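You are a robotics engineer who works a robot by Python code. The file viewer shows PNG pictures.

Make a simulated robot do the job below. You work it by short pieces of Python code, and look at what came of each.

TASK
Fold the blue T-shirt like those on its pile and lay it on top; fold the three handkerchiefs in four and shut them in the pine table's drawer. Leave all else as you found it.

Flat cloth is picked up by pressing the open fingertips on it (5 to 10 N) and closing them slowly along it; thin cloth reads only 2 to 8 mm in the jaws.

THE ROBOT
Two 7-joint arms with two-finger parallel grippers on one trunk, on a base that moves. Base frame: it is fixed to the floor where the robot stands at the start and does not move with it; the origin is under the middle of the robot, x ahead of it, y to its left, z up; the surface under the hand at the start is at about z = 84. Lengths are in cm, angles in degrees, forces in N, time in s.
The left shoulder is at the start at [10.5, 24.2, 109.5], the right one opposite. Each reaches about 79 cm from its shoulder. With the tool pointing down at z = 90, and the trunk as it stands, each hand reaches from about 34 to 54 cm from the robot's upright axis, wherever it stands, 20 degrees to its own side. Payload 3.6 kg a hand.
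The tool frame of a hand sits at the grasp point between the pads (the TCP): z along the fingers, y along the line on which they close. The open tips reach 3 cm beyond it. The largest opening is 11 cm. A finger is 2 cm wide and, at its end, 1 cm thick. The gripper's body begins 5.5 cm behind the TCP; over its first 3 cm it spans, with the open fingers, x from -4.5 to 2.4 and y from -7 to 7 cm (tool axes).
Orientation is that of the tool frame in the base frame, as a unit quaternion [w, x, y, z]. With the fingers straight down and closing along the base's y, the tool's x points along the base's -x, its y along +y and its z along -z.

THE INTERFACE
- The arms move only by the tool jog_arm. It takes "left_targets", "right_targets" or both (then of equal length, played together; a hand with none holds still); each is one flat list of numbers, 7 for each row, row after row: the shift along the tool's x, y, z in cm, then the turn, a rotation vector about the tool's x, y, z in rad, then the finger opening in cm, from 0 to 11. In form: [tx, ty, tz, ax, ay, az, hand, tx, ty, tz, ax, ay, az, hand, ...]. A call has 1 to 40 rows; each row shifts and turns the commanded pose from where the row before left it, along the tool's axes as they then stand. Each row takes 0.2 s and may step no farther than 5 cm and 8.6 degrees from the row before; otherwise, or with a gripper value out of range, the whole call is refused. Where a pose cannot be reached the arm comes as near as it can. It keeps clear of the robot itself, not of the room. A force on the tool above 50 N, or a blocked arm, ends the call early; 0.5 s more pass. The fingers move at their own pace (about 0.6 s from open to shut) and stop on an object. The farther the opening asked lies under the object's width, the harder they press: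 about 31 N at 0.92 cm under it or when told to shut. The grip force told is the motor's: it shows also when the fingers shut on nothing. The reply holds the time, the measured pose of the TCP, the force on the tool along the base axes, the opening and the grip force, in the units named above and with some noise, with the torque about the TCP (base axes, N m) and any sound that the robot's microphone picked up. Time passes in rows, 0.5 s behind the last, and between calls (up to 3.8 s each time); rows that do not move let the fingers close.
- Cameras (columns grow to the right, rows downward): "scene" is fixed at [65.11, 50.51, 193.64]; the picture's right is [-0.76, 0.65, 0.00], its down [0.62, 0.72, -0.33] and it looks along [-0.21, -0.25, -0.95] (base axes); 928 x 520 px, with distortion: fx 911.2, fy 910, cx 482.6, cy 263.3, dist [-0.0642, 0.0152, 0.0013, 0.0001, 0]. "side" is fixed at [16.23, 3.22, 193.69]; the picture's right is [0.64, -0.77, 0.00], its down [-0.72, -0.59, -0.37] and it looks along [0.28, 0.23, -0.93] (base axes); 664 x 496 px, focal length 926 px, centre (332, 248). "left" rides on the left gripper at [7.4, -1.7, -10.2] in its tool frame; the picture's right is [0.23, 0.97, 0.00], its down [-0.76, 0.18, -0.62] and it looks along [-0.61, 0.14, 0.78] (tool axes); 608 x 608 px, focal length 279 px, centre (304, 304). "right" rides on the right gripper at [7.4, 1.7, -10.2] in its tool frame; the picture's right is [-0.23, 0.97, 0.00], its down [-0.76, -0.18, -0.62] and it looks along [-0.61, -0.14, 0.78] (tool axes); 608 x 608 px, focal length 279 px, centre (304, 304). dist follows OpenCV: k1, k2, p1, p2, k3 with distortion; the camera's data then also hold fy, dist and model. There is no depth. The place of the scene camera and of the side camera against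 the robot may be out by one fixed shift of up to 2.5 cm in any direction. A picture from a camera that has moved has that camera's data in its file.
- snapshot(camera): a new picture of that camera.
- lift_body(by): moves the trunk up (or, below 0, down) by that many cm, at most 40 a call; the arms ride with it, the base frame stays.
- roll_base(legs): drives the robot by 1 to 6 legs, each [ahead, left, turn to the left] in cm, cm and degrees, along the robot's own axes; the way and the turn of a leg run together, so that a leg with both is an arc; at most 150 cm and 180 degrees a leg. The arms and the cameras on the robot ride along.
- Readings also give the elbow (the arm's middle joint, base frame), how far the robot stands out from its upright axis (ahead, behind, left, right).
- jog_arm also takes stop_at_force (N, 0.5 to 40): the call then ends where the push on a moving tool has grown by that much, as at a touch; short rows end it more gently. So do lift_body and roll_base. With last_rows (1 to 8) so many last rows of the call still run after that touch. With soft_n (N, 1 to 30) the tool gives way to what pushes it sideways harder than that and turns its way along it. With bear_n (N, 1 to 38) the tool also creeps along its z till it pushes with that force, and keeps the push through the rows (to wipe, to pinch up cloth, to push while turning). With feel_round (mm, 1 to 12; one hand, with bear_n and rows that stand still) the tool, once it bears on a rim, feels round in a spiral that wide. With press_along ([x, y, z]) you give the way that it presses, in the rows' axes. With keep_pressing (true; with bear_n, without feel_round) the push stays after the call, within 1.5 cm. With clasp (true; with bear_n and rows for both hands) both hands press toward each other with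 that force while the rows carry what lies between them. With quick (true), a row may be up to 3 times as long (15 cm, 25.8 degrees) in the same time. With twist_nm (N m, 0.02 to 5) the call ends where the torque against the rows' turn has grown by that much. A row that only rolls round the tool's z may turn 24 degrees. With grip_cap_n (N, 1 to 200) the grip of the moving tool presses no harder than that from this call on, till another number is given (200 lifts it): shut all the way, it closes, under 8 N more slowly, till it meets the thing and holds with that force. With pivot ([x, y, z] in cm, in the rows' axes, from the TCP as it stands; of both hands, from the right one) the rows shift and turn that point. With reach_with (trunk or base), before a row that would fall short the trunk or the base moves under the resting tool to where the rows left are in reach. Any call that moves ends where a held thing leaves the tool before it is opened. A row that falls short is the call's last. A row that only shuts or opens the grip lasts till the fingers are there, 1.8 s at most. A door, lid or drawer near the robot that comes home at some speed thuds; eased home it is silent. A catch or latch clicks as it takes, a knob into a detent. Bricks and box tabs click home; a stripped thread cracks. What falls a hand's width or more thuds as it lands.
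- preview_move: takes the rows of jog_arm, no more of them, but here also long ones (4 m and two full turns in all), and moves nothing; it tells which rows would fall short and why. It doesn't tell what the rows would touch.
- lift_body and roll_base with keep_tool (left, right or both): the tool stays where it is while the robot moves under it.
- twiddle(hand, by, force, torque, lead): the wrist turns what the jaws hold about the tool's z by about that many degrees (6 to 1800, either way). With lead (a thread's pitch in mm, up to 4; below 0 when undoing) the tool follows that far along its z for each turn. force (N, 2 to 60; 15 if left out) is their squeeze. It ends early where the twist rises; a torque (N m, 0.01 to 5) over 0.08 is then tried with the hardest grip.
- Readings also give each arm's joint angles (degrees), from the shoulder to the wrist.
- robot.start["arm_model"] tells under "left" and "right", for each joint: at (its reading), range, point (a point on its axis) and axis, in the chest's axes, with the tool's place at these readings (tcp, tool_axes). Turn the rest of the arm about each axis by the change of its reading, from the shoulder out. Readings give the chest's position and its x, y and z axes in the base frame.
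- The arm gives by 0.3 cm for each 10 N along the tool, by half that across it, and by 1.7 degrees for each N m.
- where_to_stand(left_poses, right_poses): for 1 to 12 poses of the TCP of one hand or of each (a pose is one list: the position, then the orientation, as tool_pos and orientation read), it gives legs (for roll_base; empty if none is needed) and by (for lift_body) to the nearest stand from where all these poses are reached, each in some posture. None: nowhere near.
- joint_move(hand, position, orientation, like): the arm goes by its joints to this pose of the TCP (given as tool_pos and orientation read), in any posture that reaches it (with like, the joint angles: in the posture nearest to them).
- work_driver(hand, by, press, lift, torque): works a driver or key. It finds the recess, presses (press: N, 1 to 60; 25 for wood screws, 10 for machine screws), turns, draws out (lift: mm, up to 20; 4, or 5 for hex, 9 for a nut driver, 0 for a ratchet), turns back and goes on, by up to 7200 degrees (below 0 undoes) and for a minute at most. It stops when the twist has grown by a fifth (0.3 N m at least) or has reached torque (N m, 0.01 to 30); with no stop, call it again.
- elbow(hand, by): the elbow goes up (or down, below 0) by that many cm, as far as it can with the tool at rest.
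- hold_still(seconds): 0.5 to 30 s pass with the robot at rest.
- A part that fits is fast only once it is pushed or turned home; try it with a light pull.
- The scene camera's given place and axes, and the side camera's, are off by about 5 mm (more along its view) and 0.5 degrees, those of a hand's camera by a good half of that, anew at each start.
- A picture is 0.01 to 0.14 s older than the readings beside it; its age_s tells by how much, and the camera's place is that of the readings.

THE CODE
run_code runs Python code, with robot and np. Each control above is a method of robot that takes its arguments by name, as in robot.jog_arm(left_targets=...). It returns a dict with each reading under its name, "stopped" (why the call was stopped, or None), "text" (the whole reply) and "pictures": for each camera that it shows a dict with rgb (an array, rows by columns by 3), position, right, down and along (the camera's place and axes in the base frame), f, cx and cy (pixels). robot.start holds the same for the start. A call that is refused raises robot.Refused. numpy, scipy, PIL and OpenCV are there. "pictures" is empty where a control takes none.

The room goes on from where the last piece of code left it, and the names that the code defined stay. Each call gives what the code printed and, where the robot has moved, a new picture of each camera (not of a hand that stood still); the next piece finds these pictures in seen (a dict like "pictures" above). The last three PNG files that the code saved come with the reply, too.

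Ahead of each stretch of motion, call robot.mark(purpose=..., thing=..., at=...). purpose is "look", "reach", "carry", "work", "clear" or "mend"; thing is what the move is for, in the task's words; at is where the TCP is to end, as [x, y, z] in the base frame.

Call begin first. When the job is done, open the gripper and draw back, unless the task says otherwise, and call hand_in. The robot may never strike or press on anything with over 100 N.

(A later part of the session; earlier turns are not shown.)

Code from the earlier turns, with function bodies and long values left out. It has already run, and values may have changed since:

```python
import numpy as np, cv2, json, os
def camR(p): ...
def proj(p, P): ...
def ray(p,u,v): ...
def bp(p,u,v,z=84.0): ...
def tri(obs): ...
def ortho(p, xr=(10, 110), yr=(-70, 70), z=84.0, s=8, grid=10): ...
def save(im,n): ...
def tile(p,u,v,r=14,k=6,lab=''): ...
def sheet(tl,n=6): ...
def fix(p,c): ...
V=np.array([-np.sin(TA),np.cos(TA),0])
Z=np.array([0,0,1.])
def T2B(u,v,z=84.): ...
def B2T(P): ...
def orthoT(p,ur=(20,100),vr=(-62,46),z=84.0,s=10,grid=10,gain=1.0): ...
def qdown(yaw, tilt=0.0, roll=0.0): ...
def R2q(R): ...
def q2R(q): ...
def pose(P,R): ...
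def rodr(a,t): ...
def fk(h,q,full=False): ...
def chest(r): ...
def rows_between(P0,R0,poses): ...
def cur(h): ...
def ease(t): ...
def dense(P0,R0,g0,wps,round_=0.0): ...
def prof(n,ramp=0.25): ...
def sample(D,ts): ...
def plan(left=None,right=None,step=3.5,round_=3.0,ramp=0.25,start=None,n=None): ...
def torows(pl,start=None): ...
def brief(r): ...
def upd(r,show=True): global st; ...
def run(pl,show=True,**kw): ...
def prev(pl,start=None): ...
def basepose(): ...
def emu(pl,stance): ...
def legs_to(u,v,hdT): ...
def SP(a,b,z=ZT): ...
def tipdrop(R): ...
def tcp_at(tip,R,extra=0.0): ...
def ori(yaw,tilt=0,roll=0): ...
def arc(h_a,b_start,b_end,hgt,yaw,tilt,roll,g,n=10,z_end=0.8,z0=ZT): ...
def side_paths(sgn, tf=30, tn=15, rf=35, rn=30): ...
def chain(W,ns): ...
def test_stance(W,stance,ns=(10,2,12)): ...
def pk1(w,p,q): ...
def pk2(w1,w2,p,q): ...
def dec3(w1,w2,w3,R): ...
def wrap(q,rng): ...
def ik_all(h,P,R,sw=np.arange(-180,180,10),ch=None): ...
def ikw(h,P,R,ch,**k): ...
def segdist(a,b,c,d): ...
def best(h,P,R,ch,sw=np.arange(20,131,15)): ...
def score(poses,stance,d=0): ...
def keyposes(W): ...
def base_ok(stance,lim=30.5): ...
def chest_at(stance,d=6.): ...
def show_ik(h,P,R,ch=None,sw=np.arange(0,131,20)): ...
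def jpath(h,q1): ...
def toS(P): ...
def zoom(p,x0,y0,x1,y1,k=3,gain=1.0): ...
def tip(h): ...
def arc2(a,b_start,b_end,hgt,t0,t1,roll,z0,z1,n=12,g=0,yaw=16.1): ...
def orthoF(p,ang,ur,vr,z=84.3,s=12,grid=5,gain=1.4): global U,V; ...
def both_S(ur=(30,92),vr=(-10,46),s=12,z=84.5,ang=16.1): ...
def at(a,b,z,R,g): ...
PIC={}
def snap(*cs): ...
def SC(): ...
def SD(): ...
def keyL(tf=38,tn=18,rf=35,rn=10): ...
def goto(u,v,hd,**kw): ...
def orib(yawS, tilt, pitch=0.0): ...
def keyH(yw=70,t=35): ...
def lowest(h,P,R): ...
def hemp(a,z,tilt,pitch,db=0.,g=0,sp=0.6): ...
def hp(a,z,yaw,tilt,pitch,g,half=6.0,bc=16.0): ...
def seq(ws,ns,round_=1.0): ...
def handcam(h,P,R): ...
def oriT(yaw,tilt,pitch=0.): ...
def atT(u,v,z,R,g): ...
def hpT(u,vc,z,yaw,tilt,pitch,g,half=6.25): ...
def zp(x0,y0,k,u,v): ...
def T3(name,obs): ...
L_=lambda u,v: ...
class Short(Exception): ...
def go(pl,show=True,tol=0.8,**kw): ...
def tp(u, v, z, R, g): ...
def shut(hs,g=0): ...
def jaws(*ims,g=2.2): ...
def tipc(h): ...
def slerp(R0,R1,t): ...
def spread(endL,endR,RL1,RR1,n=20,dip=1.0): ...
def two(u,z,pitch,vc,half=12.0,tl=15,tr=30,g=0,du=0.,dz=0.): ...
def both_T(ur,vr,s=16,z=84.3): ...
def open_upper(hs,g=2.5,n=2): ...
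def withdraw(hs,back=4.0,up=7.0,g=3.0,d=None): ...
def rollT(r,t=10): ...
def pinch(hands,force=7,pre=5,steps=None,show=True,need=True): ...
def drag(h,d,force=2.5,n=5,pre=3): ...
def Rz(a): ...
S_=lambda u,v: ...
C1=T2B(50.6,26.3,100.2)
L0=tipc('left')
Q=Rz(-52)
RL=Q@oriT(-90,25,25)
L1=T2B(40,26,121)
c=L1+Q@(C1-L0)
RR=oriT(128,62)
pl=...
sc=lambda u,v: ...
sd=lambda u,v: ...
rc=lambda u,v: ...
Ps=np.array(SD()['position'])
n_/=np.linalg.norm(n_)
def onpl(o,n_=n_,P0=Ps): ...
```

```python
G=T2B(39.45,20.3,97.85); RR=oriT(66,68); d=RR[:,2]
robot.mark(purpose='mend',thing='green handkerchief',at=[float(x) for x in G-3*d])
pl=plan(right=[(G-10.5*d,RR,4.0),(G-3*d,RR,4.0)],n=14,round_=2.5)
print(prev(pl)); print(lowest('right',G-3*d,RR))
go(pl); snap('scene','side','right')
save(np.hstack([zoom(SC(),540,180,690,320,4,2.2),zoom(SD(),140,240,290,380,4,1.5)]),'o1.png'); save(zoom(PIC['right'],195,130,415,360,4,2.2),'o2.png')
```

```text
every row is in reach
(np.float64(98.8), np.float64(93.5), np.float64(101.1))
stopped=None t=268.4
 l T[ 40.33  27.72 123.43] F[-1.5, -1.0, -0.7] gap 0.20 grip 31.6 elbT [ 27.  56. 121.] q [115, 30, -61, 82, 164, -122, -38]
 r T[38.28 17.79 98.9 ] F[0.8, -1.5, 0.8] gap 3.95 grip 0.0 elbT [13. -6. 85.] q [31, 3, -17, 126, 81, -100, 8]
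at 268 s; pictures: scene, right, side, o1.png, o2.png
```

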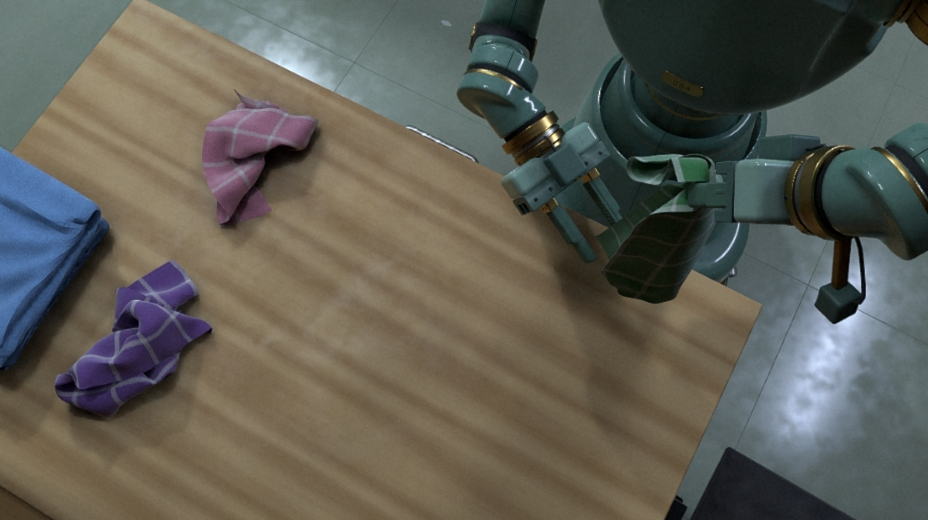

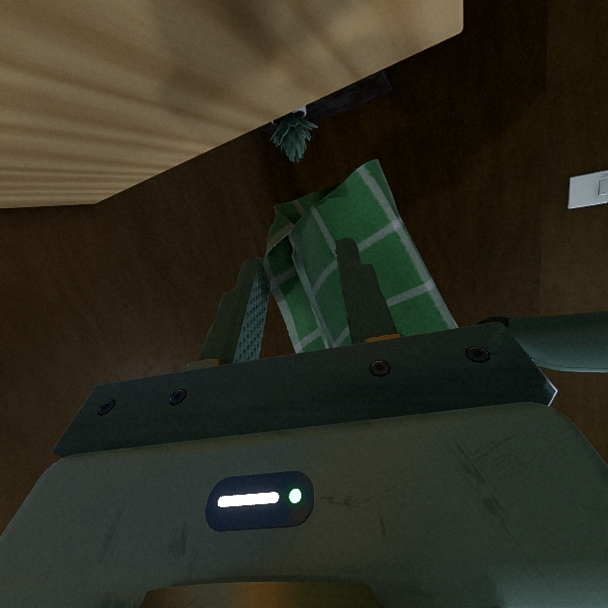

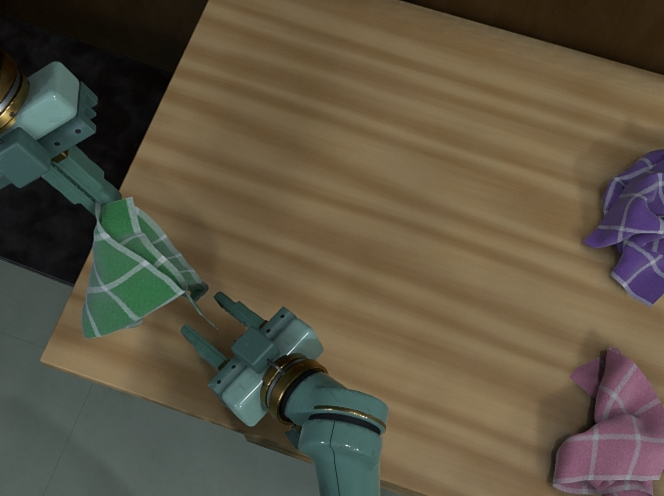

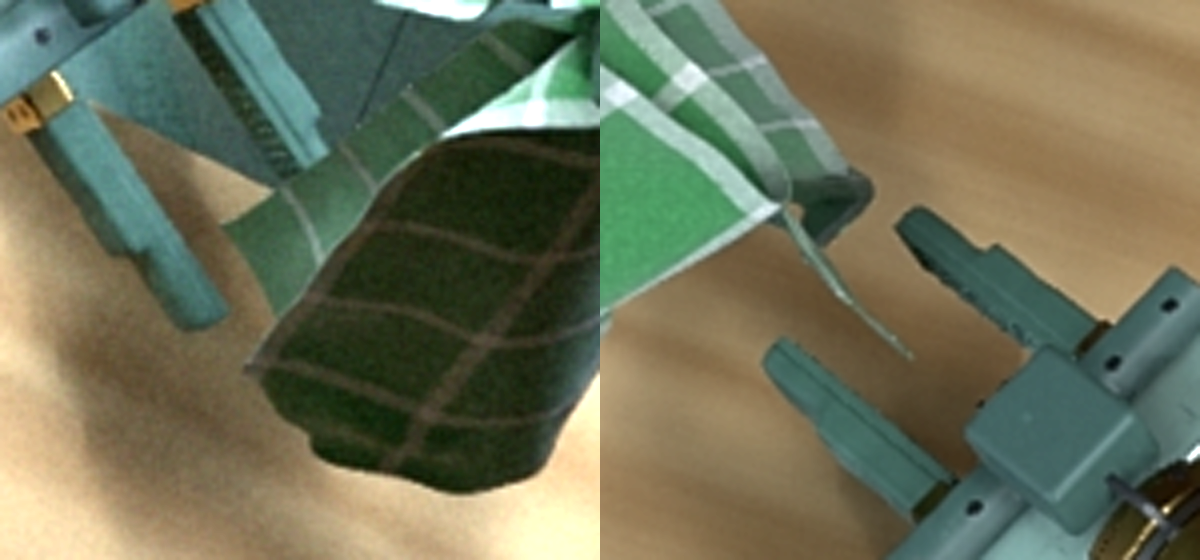

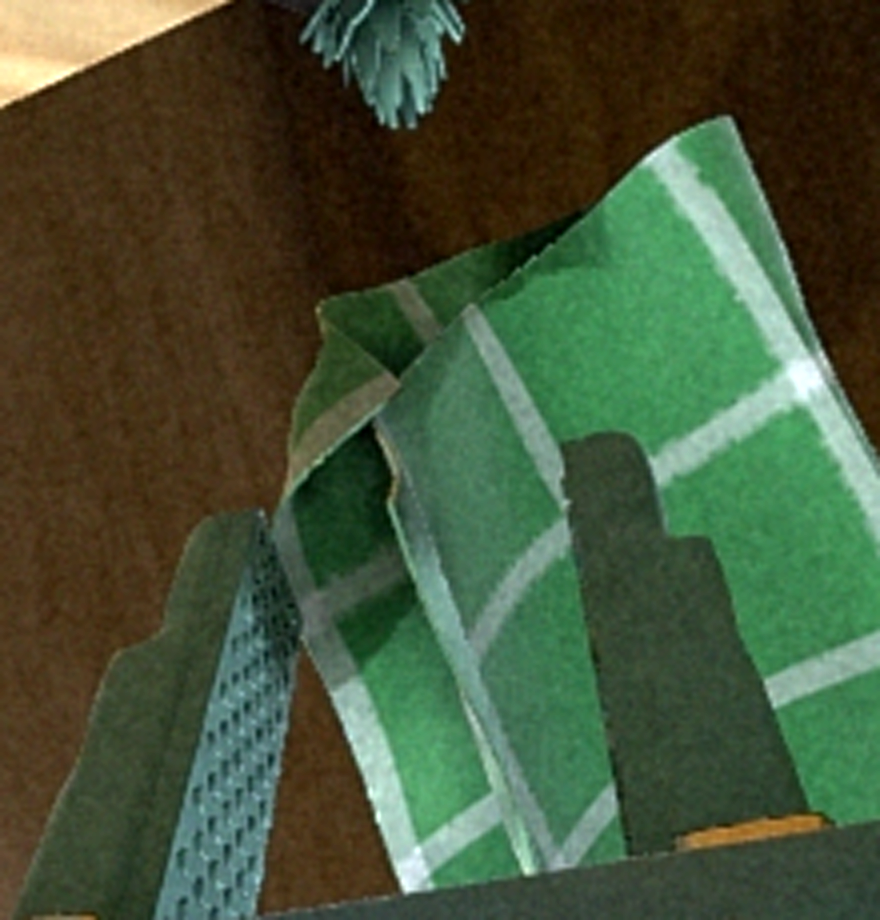

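```python
r=shut(['right'])
if r['right_finger_gap']<0.08: raise Short('empty')
robot.mark(purpose='mend',thing='green handkerchief',at=[float(x) for x in T2B(42,8,129)])
for RR1 in (oriT(90,25,15),oriT(90,30,25),oriT(80,35,20)):
    pl=spread((42,29,119),(42,8,127),oriT(-95,35,20),RR1,n=18)
    t=prev(pl); print(t[:200])
    if t.startswith('every'): break
go(pl)
```

```text
stopped=None t=268.9
 l T[ 40.36  27.73 123.41] F[-1.3, -1.1, -0.7] gap 0.20 grip 31.0 elbT [ 27.  56. 121.] q [115, 30, -61, 82, 164, -122, -38]
 r T[38.36 17.75 98.93] F[0.8, -1.3, 1.2] gap 0.18 grip 31.3 elbT [13. -6. 85.] q [30, 3, -17, 126, 81, -99, 7]
every row is in reach
stopped=None t=273.2
 l T[ 41.26  30.72 121.37] F[-1.5, -1.9, -0.3] gap 0.20 grip 30.8 elbT [ 24.  62. 120.] q [115, 43, -65, 100, 142, -100, -6]
 r T[ 41.37   6.87 129.56] F[-0.3, 0.5, 0.3] gap 0.18 grip 31.2 elbT [ 27. -18. 125.] q [121, 27, -52, 81, 155, -138, 26]
at 273 s; pictures: scene, right, left, side
```

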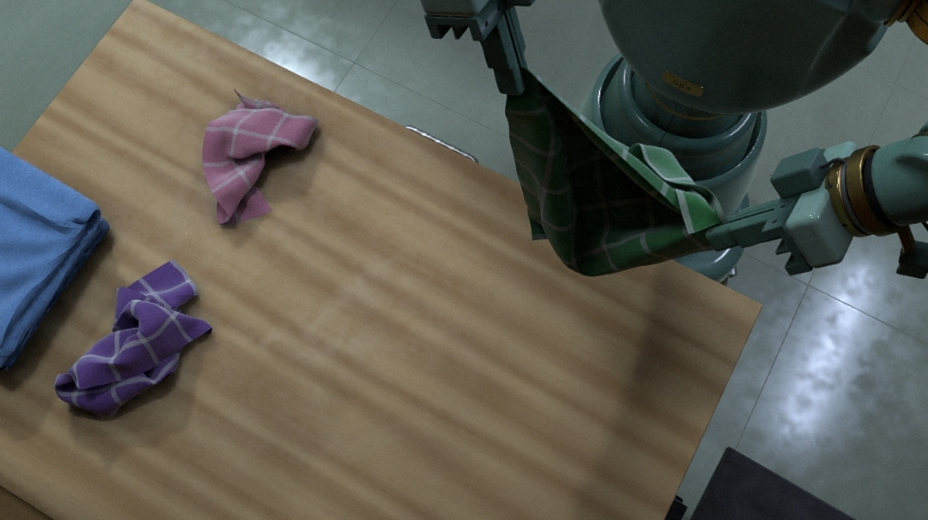

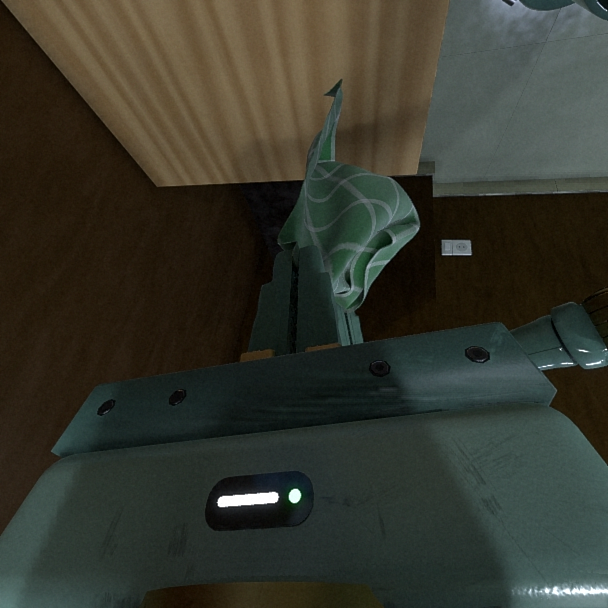

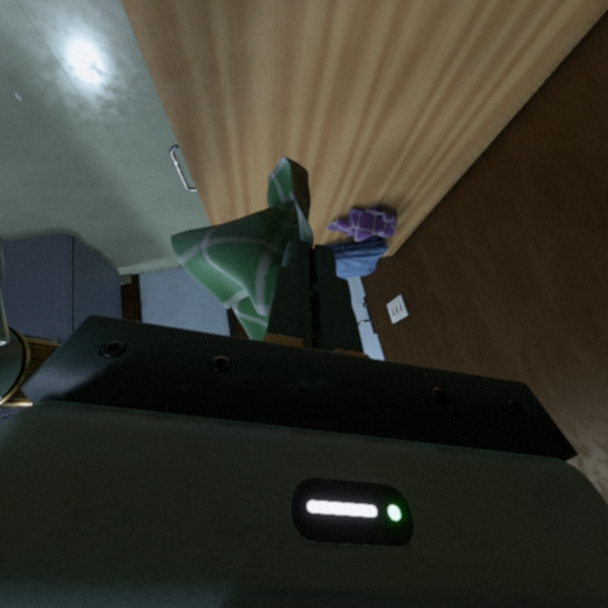

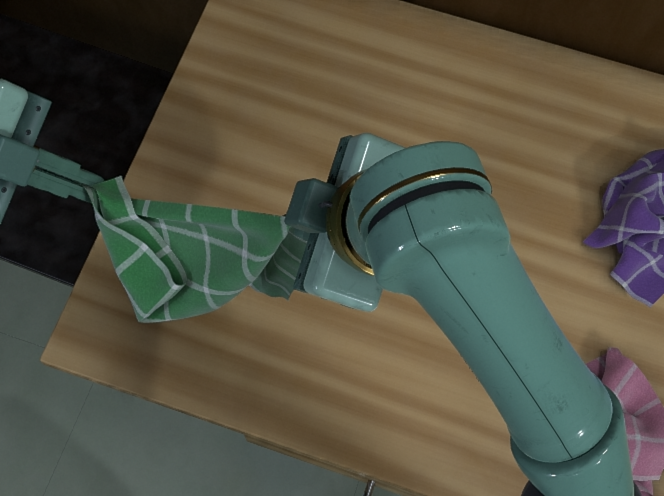

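```python
P,R=cur('left')
robot.mark(purpose='clear',thing='green handkerchief',at=[float(x) for x in T2B(42,30,106)])
pl=plan(left=[(P,R,3.0)],n=2,ramp=0); pl2=plan(left=[(P+V*3+Z*0.5,R,4.5),tp(42,28,104,oriT(-90,60),4.5)],n=10,start={'left':pl['left'][-1]})
pl['left']+=pl2['left']; go(pl); robot.hold_still(seconds=0.8); snap('scene','side','left','right')
save(PIC['scene']['rgb'],'o1.png'); save(PIC['side']['rgb'],'o2.png'); save(np.hstack([zoom(PIC['left'],0,0,608,608,1,1.5),zoom(PIC['right'],0,0,608,608,1,1.8)]),'o3.png')
```

```text
stopped=None t=277.2
 l T[ 41.98  30.64 105.55] F[-2.3, -1.4, -0.4] gap 4.54 grip 0.1 elbT [ 21.  65. 107.] q [80, 51, -58, 103, 142, -74, -26]
 r T[ 41.36   6.82 129.6 ] F[-0.1, -0.1, 0.7] gap 0.18 grip 31.3 elbT [ 27. -18. 125.] q [121, 27, -52, 81, 156, -139, 26]
at 280 s; pictures: scene, left, side, o1.png, o2.png, o3.png
```

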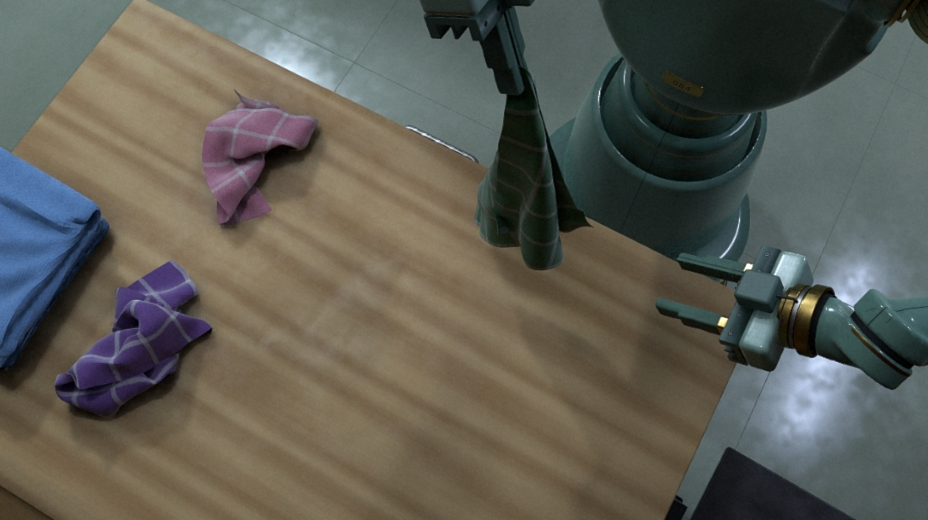

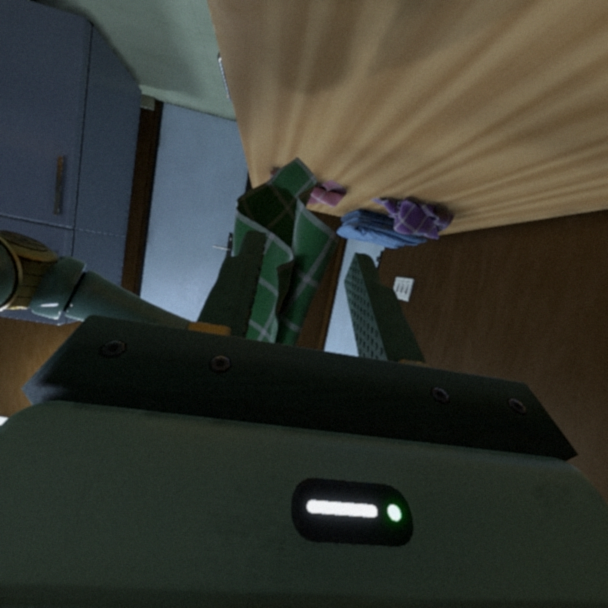

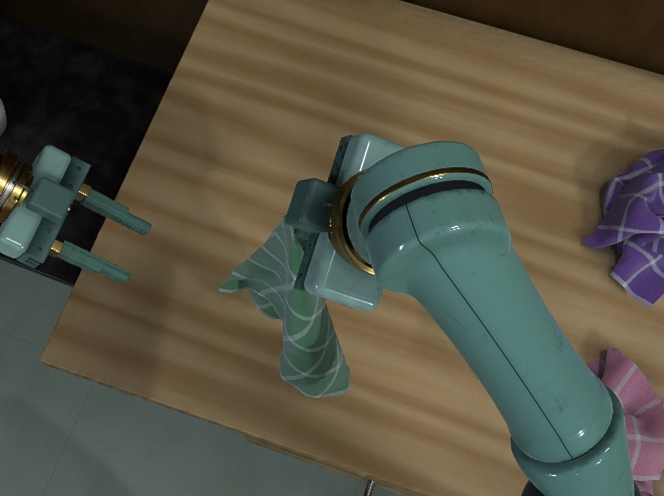

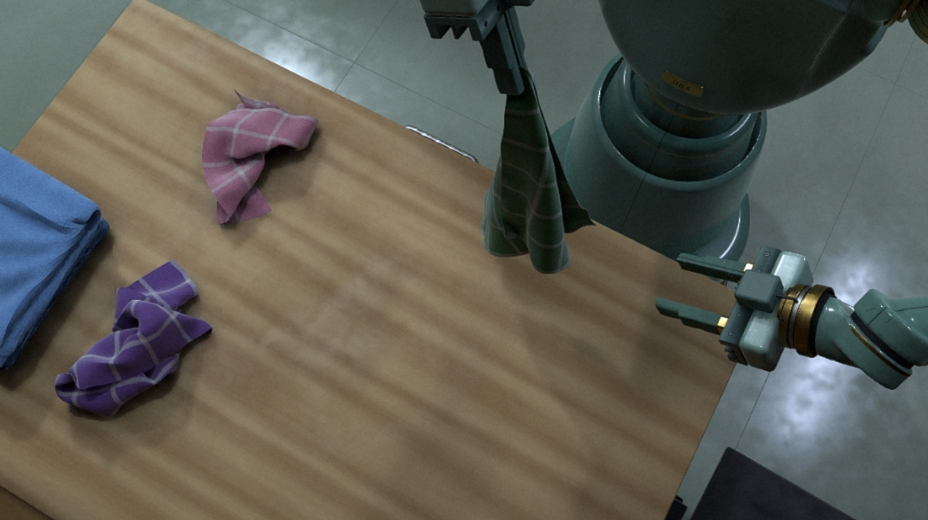

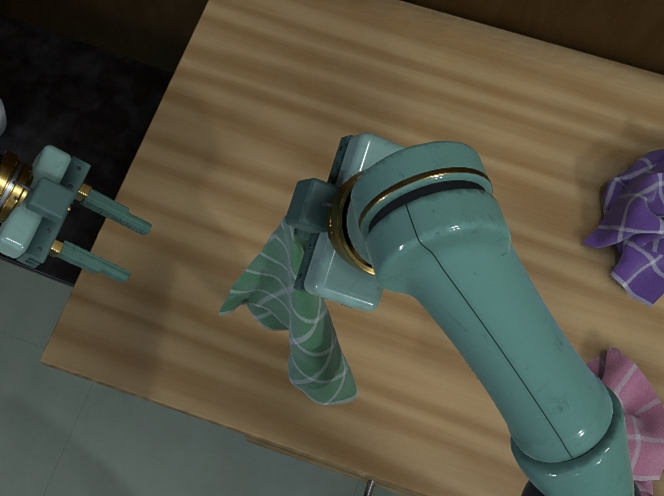

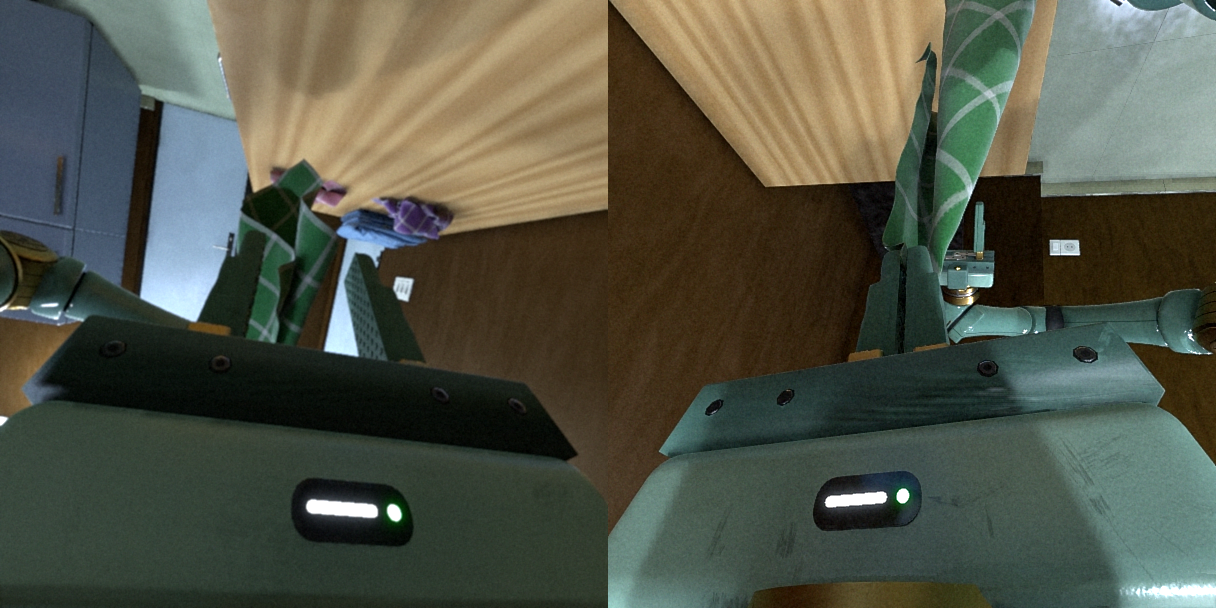

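```python
snap('scene','side','left')
save(np.hstack([zoom(SC(),520,170,620,280,6,2.5),zoom(SD(),205,240,305,350,6,1.5)]),'o1.png'); save(zoom(PIC['left'],220,150,360,350,5,2.2),'o2.png')
```

```text
at 281 s; pictures: o1.png, o2.png
```

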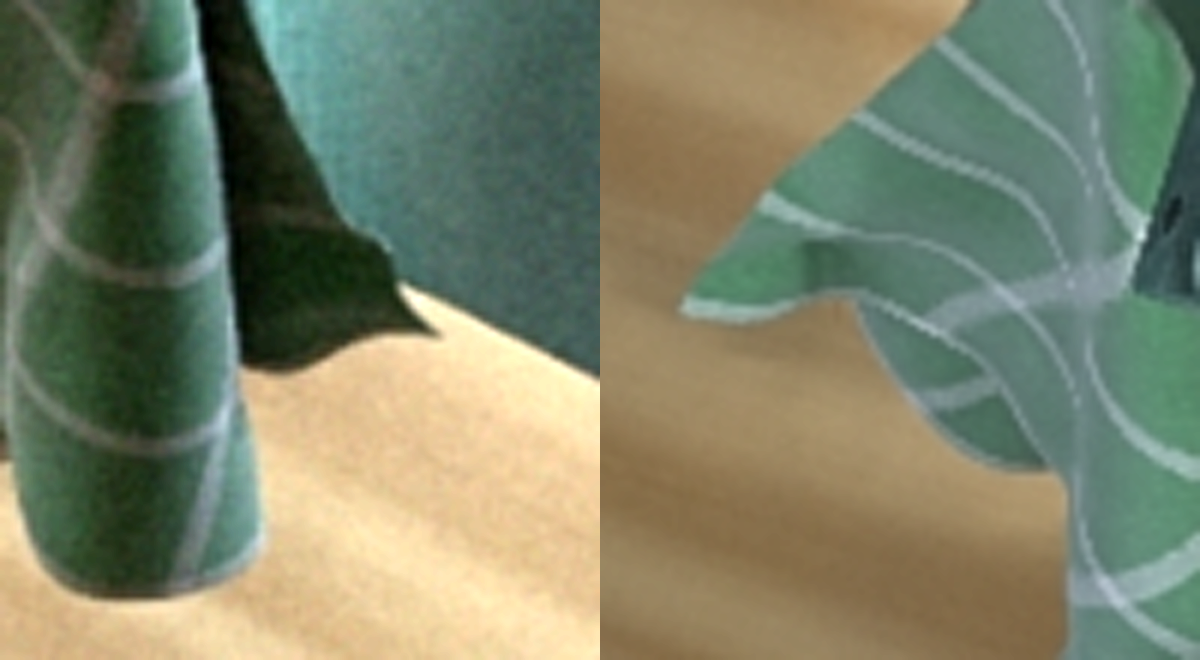

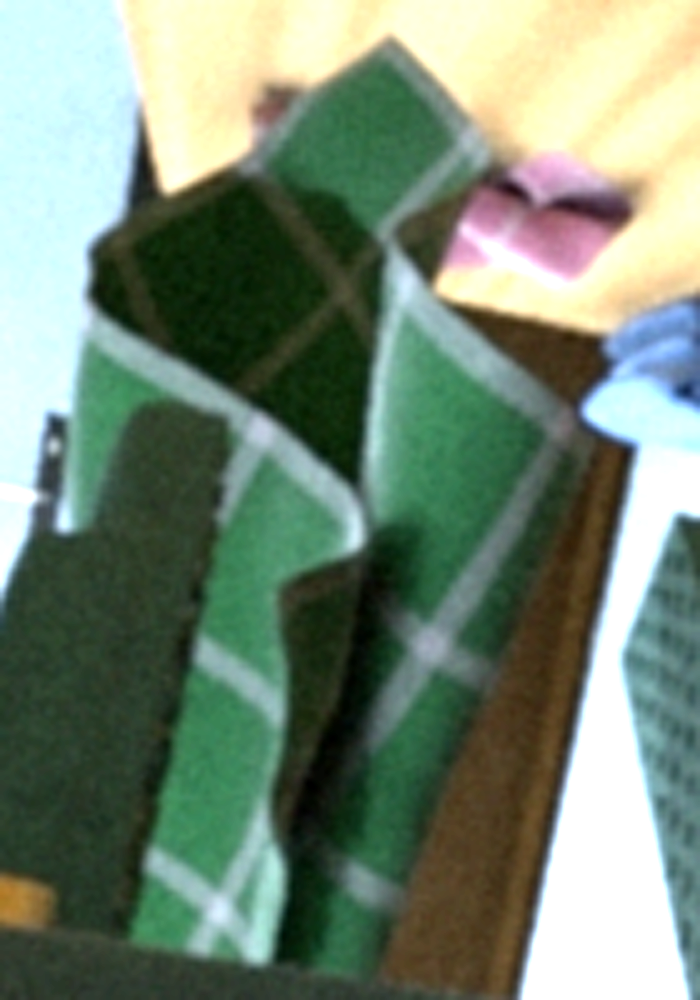

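```python
sc=lambda u,v:(SC(),)+zp(520,170,6,u,v); sd=lambda u,v:(SD(),)+zp(205,240,6,u-600,v); lc=lambda u,v:(PIC['left'],)+zp(220,150,5,u,v)
a=T3('C3',[sc(441,336),sd(682,312),lc(283,590)]); T3('C3',[sc(441,336),sd(682,312)])
T3('low1',[sc(378,333),sd(765,318),lc(355,550)]); T3('low1',[sc(378,333),sd(765,318)])
T3('low2',[sc(290,373),sd(838,290),lc(350,490)]); T3('low2',[sc(290,373),sd(838,290)])
T3('up2',[sc(350,222),sd(765,197),lc(278,840)]); T3('up2',[sc(350,222),sd(765,197)])
T3('up2b',[sc(385,243),sd(765,197)])
T3('up1',[sc(400,285),sd(722,255)])
```

```text
C3 [ 40.8  18.  104.9] [0.01 0.03 0.03]
C3 [ 40.8  18.  104.8] [0. 0.]
low1 [ 41.5  16.9 104.1] [0.49 0.15 0.58]
low1 [ 41.2  16.8 104.5] [0.15 0.15]
low2 [ 42.1  15.9 103. ] [0.15 0.44 0.35]
low2 [ 42.3  15.9 103.9] [0.03 0.03]
up2 [ 41.6  16.2 109.8] [0.08 0.08 0.01]
up2 [ 41.6  16.2 109.8] [0.08 0.08]
up2b [ 41.7  16.6 109.4] [0.22 0.22]
up1 [ 41.2  17.1 107.3] [0.01 0.01]
at 281 s; pictures: none, as the robot has not moved
```

```python
T3('lobe',[sc(255,555),lc(585,440)])
G=T2B(41.9,15.7,105.1); RL=oriT(-70,68); d=RL[:,2]
robot.mark(purpose='mend',thing='green handkerchief',at=[float(x) for x in G-3*d])
pl=plan(left=[(G-9.5*d,RL,4.2),(G-3*d,RL,4.2)],n=10,round_=2.5)
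go(pl); snap('scene','side','left')
save(np.hstack([zoom(SC(),520,150,670,290,4,2.2),zoom(SD(),140,220,290,360,4,1.5)]),'o1.png'); save(zoom(PIC['left'],195,130,415,360,4,2.2),'o2.png')
```

```text
lobe [ 45.3  16.8 101.3] [0.61 0.61]
stopped=None t=283.8
 l T[ 40.89  18.25 106.2 ] F[-2.8, -1.4, -1.3] gap 4.23 grip 0.1 elbT [ 25.  61. 106.] q [82, 41, -67, 119, 87, -44, 18]
 r T[ 41.37   6.81 129.59] F[-0.1, -0.3, 0.3] gap 0.18 grip 31.4 elbT [ 27. -18. 125.] q [121, 27, -53, 81, 156, -139, 26]
at 284 s; pictures: scene, left, side, o1.png, o2.png
```

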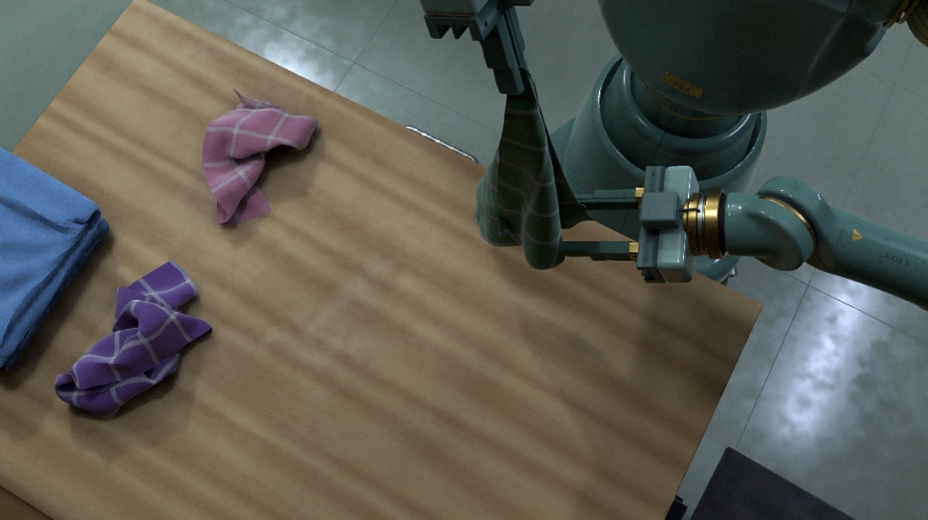

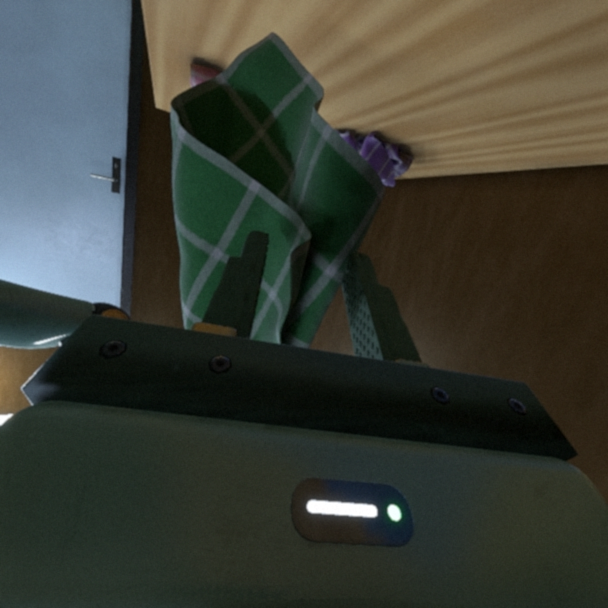

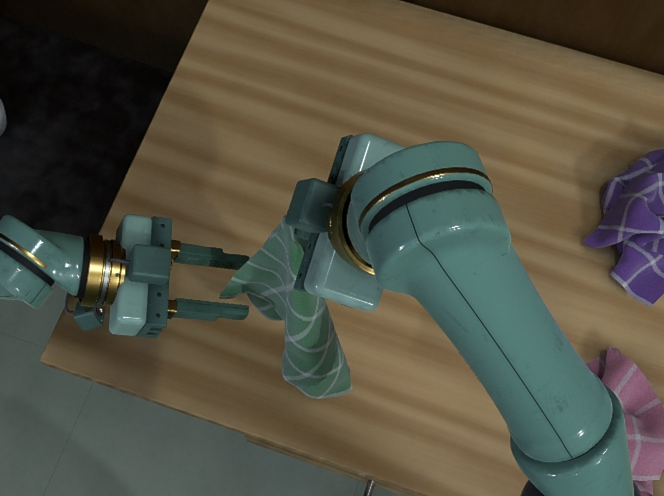

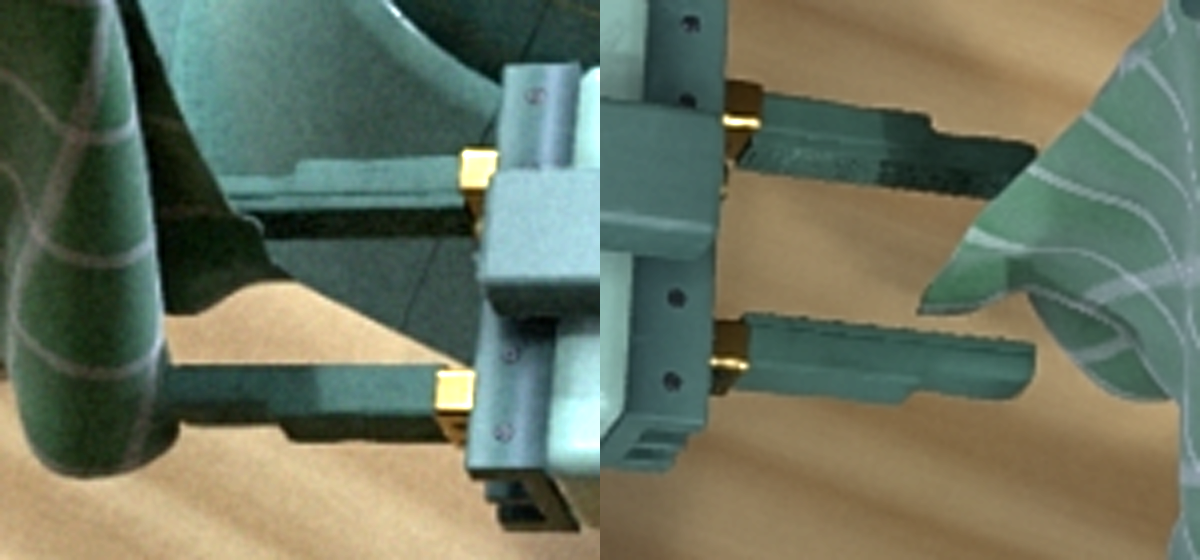

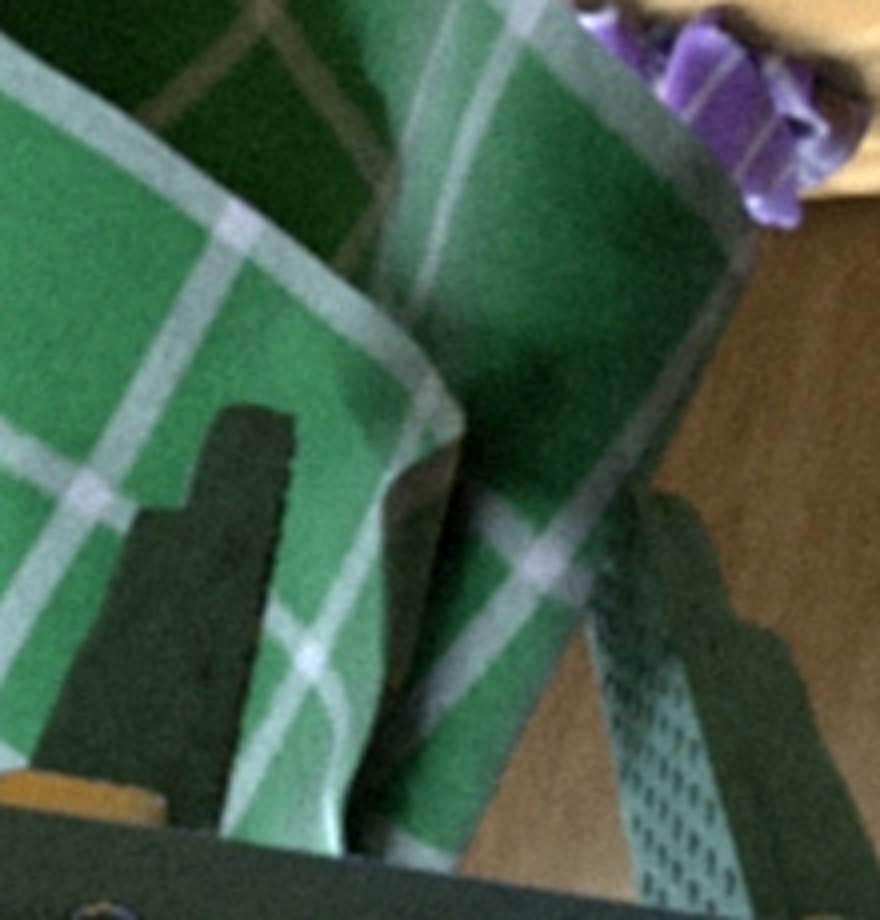

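```python
r=shut(['left'])
if r['left_finger_gap']<0.08: raise Short('empty')
vc=19.5
robot.mark(purpose='work',thing='green handkerchief',at=[float(x) for x in T2B(36,vc+12.6,117.5)])
for tl in (10,15,20):
    pl=spread((36,vc+12.6,114.5),(36,vc-12.6,114.5),oriT(-90,tl,10),oriT(90,tl,10),n=18)
    t=prev(pl); print(tl,t[:200])
    if t.startswith('every'): break
go(pl)
```

```text
stopped=None t=284.7
 l T[ 40.92  18.32 106.18] F[-2.7, -1.4, -1.3] gap 0.18 grip 31.1 elbT [ 25.  61. 106.] q [82, 41, -67, 119, 87, -44, 18]
 r T[ 41.38   6.81 129.58] F[0.2, -0.3, 0.5] gap 0.18 grip 31.1 elbT [ 27. -18. 125.] q [121, 27, -53, 81, 156, -139, 26]
10 every row is in reach
stopped=None t=289.0
 l T[ 35.52  32.71 117.38] F[-0.5, -0.3, -0.6] gap 0.18 grip 31.3 elbT [ 22.  61. 126.] q [131, 42, -83, 109, 153, -116, 20]
 r T[ 35.43   6.34 117.44] F[0.0, -0.3, 0.3] gap 0.18 grip 30.7 elbT [ 26. -22. 122.] q [118, 35, -67, 108, 155, -132, 36]
at 289 s; pictures: scene, right, left, side
```

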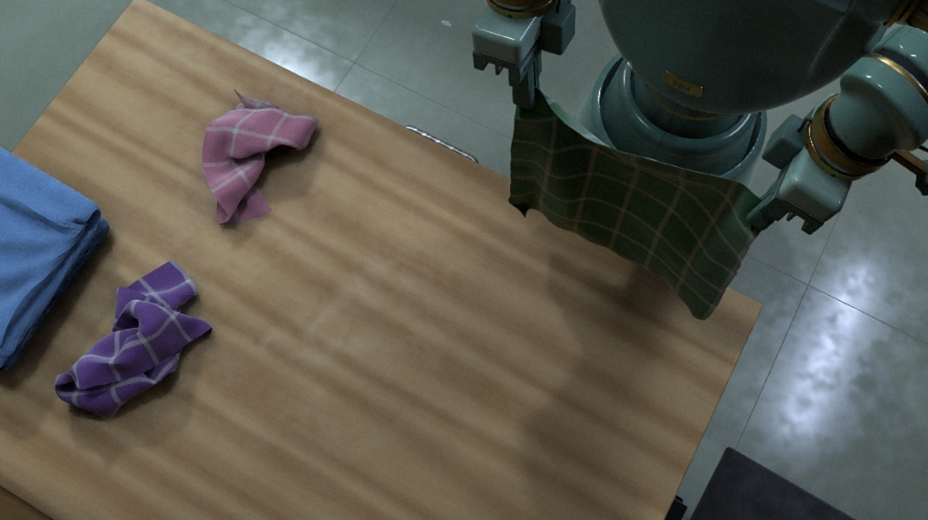

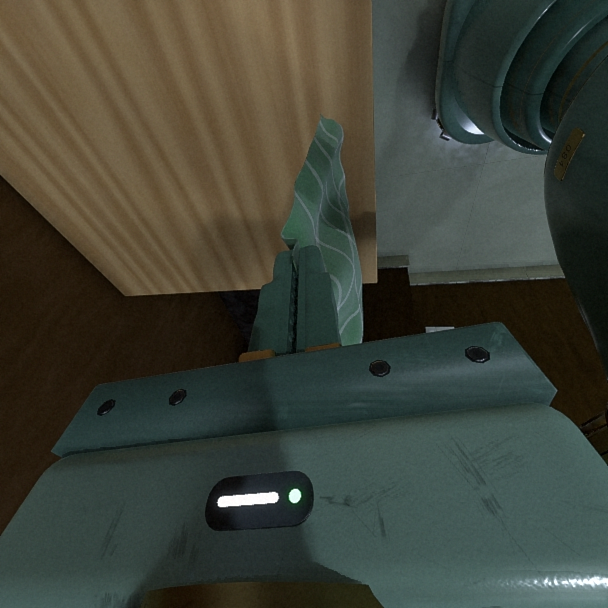

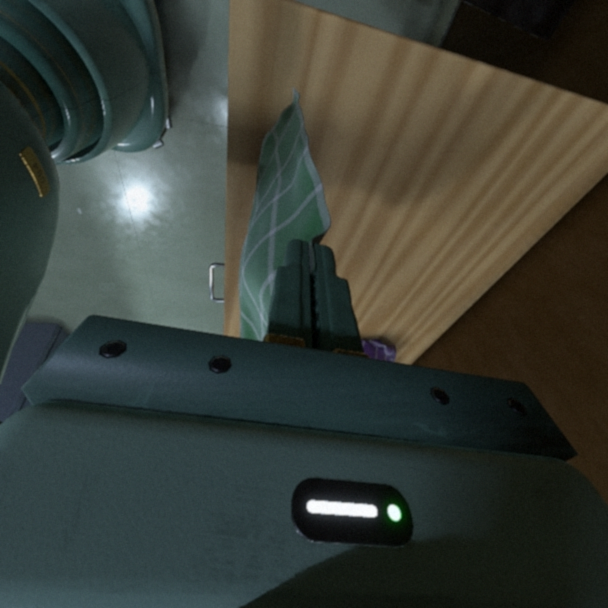

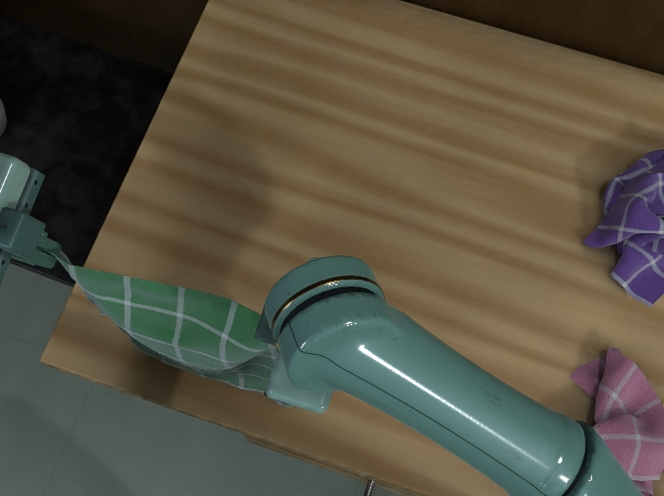

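```python
snap('scene','side')
save(zoom(SC(),490,70,790,330,4,2.8),'o1.png')
# points on the top edge
sc=lambda u,v:(SC(),u,v)
im=orthoT(SC(),(25,45),(0,40),114.5,20,5,2.5); save(np.vstack([im,orthoT(SD(),(25,45),(0,40),114.5,20,5,1.5)]),'o2.png')
```

```text
at 290 s; pictures: o1.png, o2.png
```

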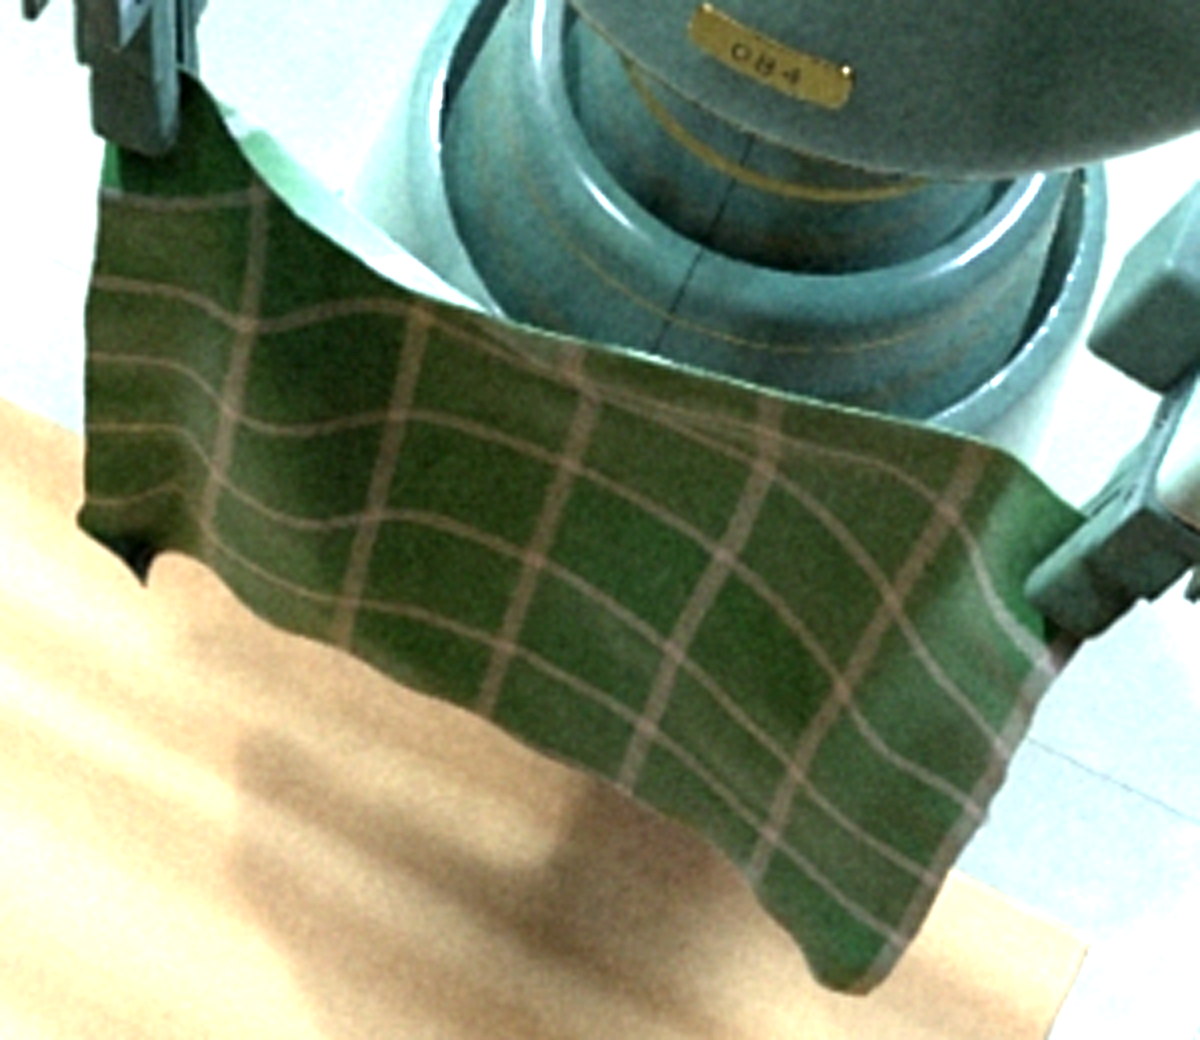

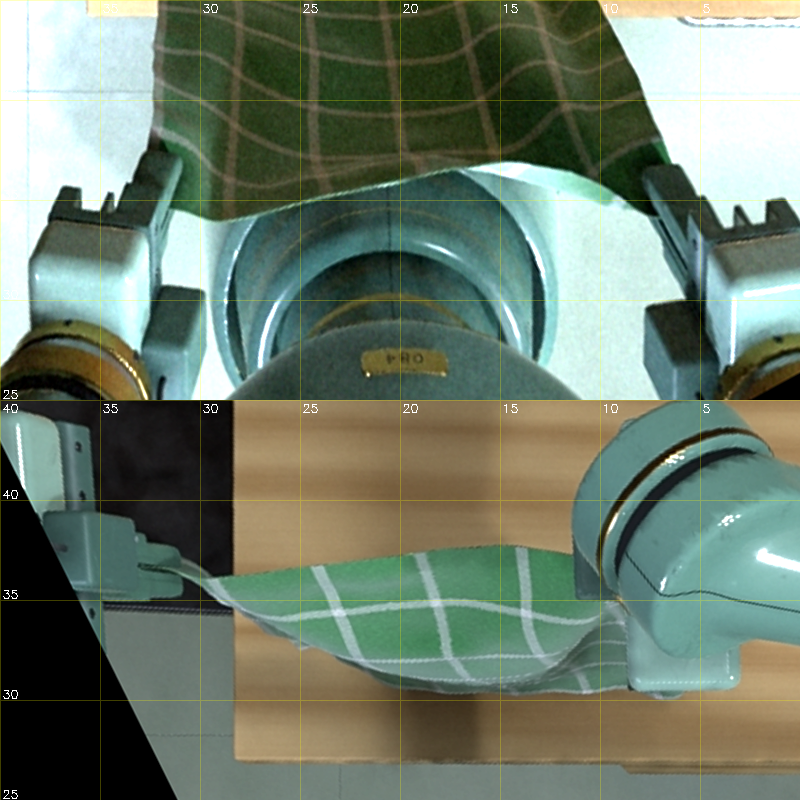

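```python
vc=28.6
def PP(x): return (x[0],x[1])
lay=[(26,112,10),(26,107,10),(44,102.5,0),(54,95,-10),(60.5,89,-10)]
fold=[(55,93.9,20),(41,90.5,42),(37.7,85.3,50)]
for stn in [(-6,18.5,0),(-6,23,0),(-6,28,0),(-8.8,18.5,0),(-8.8,26,0),(-14,23,0),(-14,28,0),(-14,18,0)]:
    s1=[score([dict(zip(('left','right'),map(PP,two(u,z,p,vc,13,10,10))))],stn,-4)[0] for u,z,p in lay+fold]
    print(stn,base_ok(stn),[float(x) for x in s1])
for t in (10,25,40):
  for stn in [(-6,23,0),(-6,14,0),(-14,23,0),(-14,14,0),(-6,5,0),(0,14,0)]:
    ps=[tp(42.6,47,84,rollT(-88,t),0),tp(42.6,41,84,rollT(-88,t),0),tp(42.6,36,95,rollT(-40,t),0),tp(42.6,25,96,rollT(10,t),0),tp(42.6,16,85.3,rollT(50,t),0),tp(42.6,14,111,rollT(0,t),0),tp(42.6,-10,96,rollT(15,t),0),tp(42.6,8,85.3,rollT(-50,t),0)]
    out=[]
    for P,R,_ in ps:
        sol=[s for s in ikw('left',P,R,chest_at(stn,-4),sw=np.arange(0,131,15)) if s[1][1]<88]
        out.append(int(max([s[2] for s in sol],default=-1)))
    print(t,stn,out)
print(B2T(bp(SC(),727,447,50)),B2T(bp(SC(),727,447,60)))
```

```text
(-6, 18.5, 0) True [7.9, 0.9, 38.5, 25.2, -1.0, 36.8, 1.6, -1.0]
(-6, 23, 0) True [7.7, 0.7, 38.5, 30.0, -1.0, 25.2, 1.4, -1.0]
(-6, 28, 0) True [9.3, 2.5, 31.6, 32.6, -1.0, 29.6, 3.2, 0.2]
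(-8.8, 18.5, 0) True [12.3, 5.7, 40.0, -1.0, -1.0, 36.7, 7.3, 3.3]
(-8.8, 26, 0) True [12.8, 6.3, 29.7, 29.5, -1.0, 28.9, 7.9, 3.9]
(-14, 23, 0) True [21.2, 15.2, 28.3, -1.0, -1.0, 29.0, 18.3, 12.7]
(-14, 28, 0) True [22.7, 16.7, 32.8, -1.0, -1.0, 31.7, 19.7, 14.2]
(-14, 18, 0) True [21.5, 15.5, 33.7, -1.0, -1.0, 26.1, 18.5, 13.0]
10 (-6, 23, 0) [52, 47, 26, 32, -1, 17, -1, 37]
10 (-6, 14, 0) [55, 54, 30, 35, 2, 32, -1, 38]
10 (-14, 23, 0) [47, 45, 47, 28, -1, 7, -1, 32]
10 (-14, 14, 0) [-1, 40, 38, 40, -1, 26, -1, 47]
10 (-6, 5, 0) [-1, 46, 28, 28, 19, 28, -1, 33]
10 (0, 14, 0) [61, 58, 17, 23, 4, 35, -1, 26]
25 (-6, 23, 0) [53, 47, 14, 34, -1, 20, -1, 37]
25 (-6, 14, 0) [58, 57, 18, 23, 5, 36, -1, 29]
25 (-14, 23, 0) [49, 46, 32, 32, -1, 15, -1, 33]
25 (-14, 14, 0) [51, 51, 36, 41, 7, 33, -1, 47]
25 (-6, 5, 0) [49, 59, 27, 15, 19, 31, -1, 23]
25 (0, 14, 0) [57, 47, 5, 11, 4, 32, -1, 18]
40 (-6, 23, 0) [41, 36, 4, 26, -1, 20, -1, 32]
40 (-6, 14, 0) [53, 45, 7, 13, 8, 31, -1, 25]
40 (-14, 23, 0) [56, 51, 21, 35, -1, 19, -1, 31]
40 (-14, 14, 0) [59, 53, 24, 29, 12, 35, -1, 40]
40 (-6, 5, 0) [60, 59, 16, 5, 14, 19, 0, 17]
40 (0, 14, 0) [45, 36, -1, 2, -1, 22, -1, 15]
[41.91200283 49.04809371 50.        ] [44.34226191 47.32995975 60.        ]
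at 290 s; pictures: none, as the robot has not moved
```

```python
Ps=np.array(SD()['position']); n_=np.cross(ray(SD(),0,259),ray(SD(),74,287)); n_/=np.linalg.norm(n_)
C=np.array(SC()['position']); d=ray(SC(),727,447); print('side table corner',B2T(C+d*((Ps-C)@n_)/(d@n_)).round(1))
H=13.0; vc=28.5
def tw(u,z,p,v=None,**k): return two(u,z,p,vc if v is None else v,H,10,10,**k)
w1=[tw(27,113.5,10,vc-2),tw(26,111,10),tw(26,107,10)]
w2=[tw(34,106.5,10),tw(44,102.5,10),tw(53,95,10),tw(58.8,89,10)]
pl=seq([w1,w2],[9,18],round_=2.0); print(prev(pl))
```

```text
side table corner [45.7 46.4 65.6]
every row is in reach
at 290 s; pictures: scene, side
```

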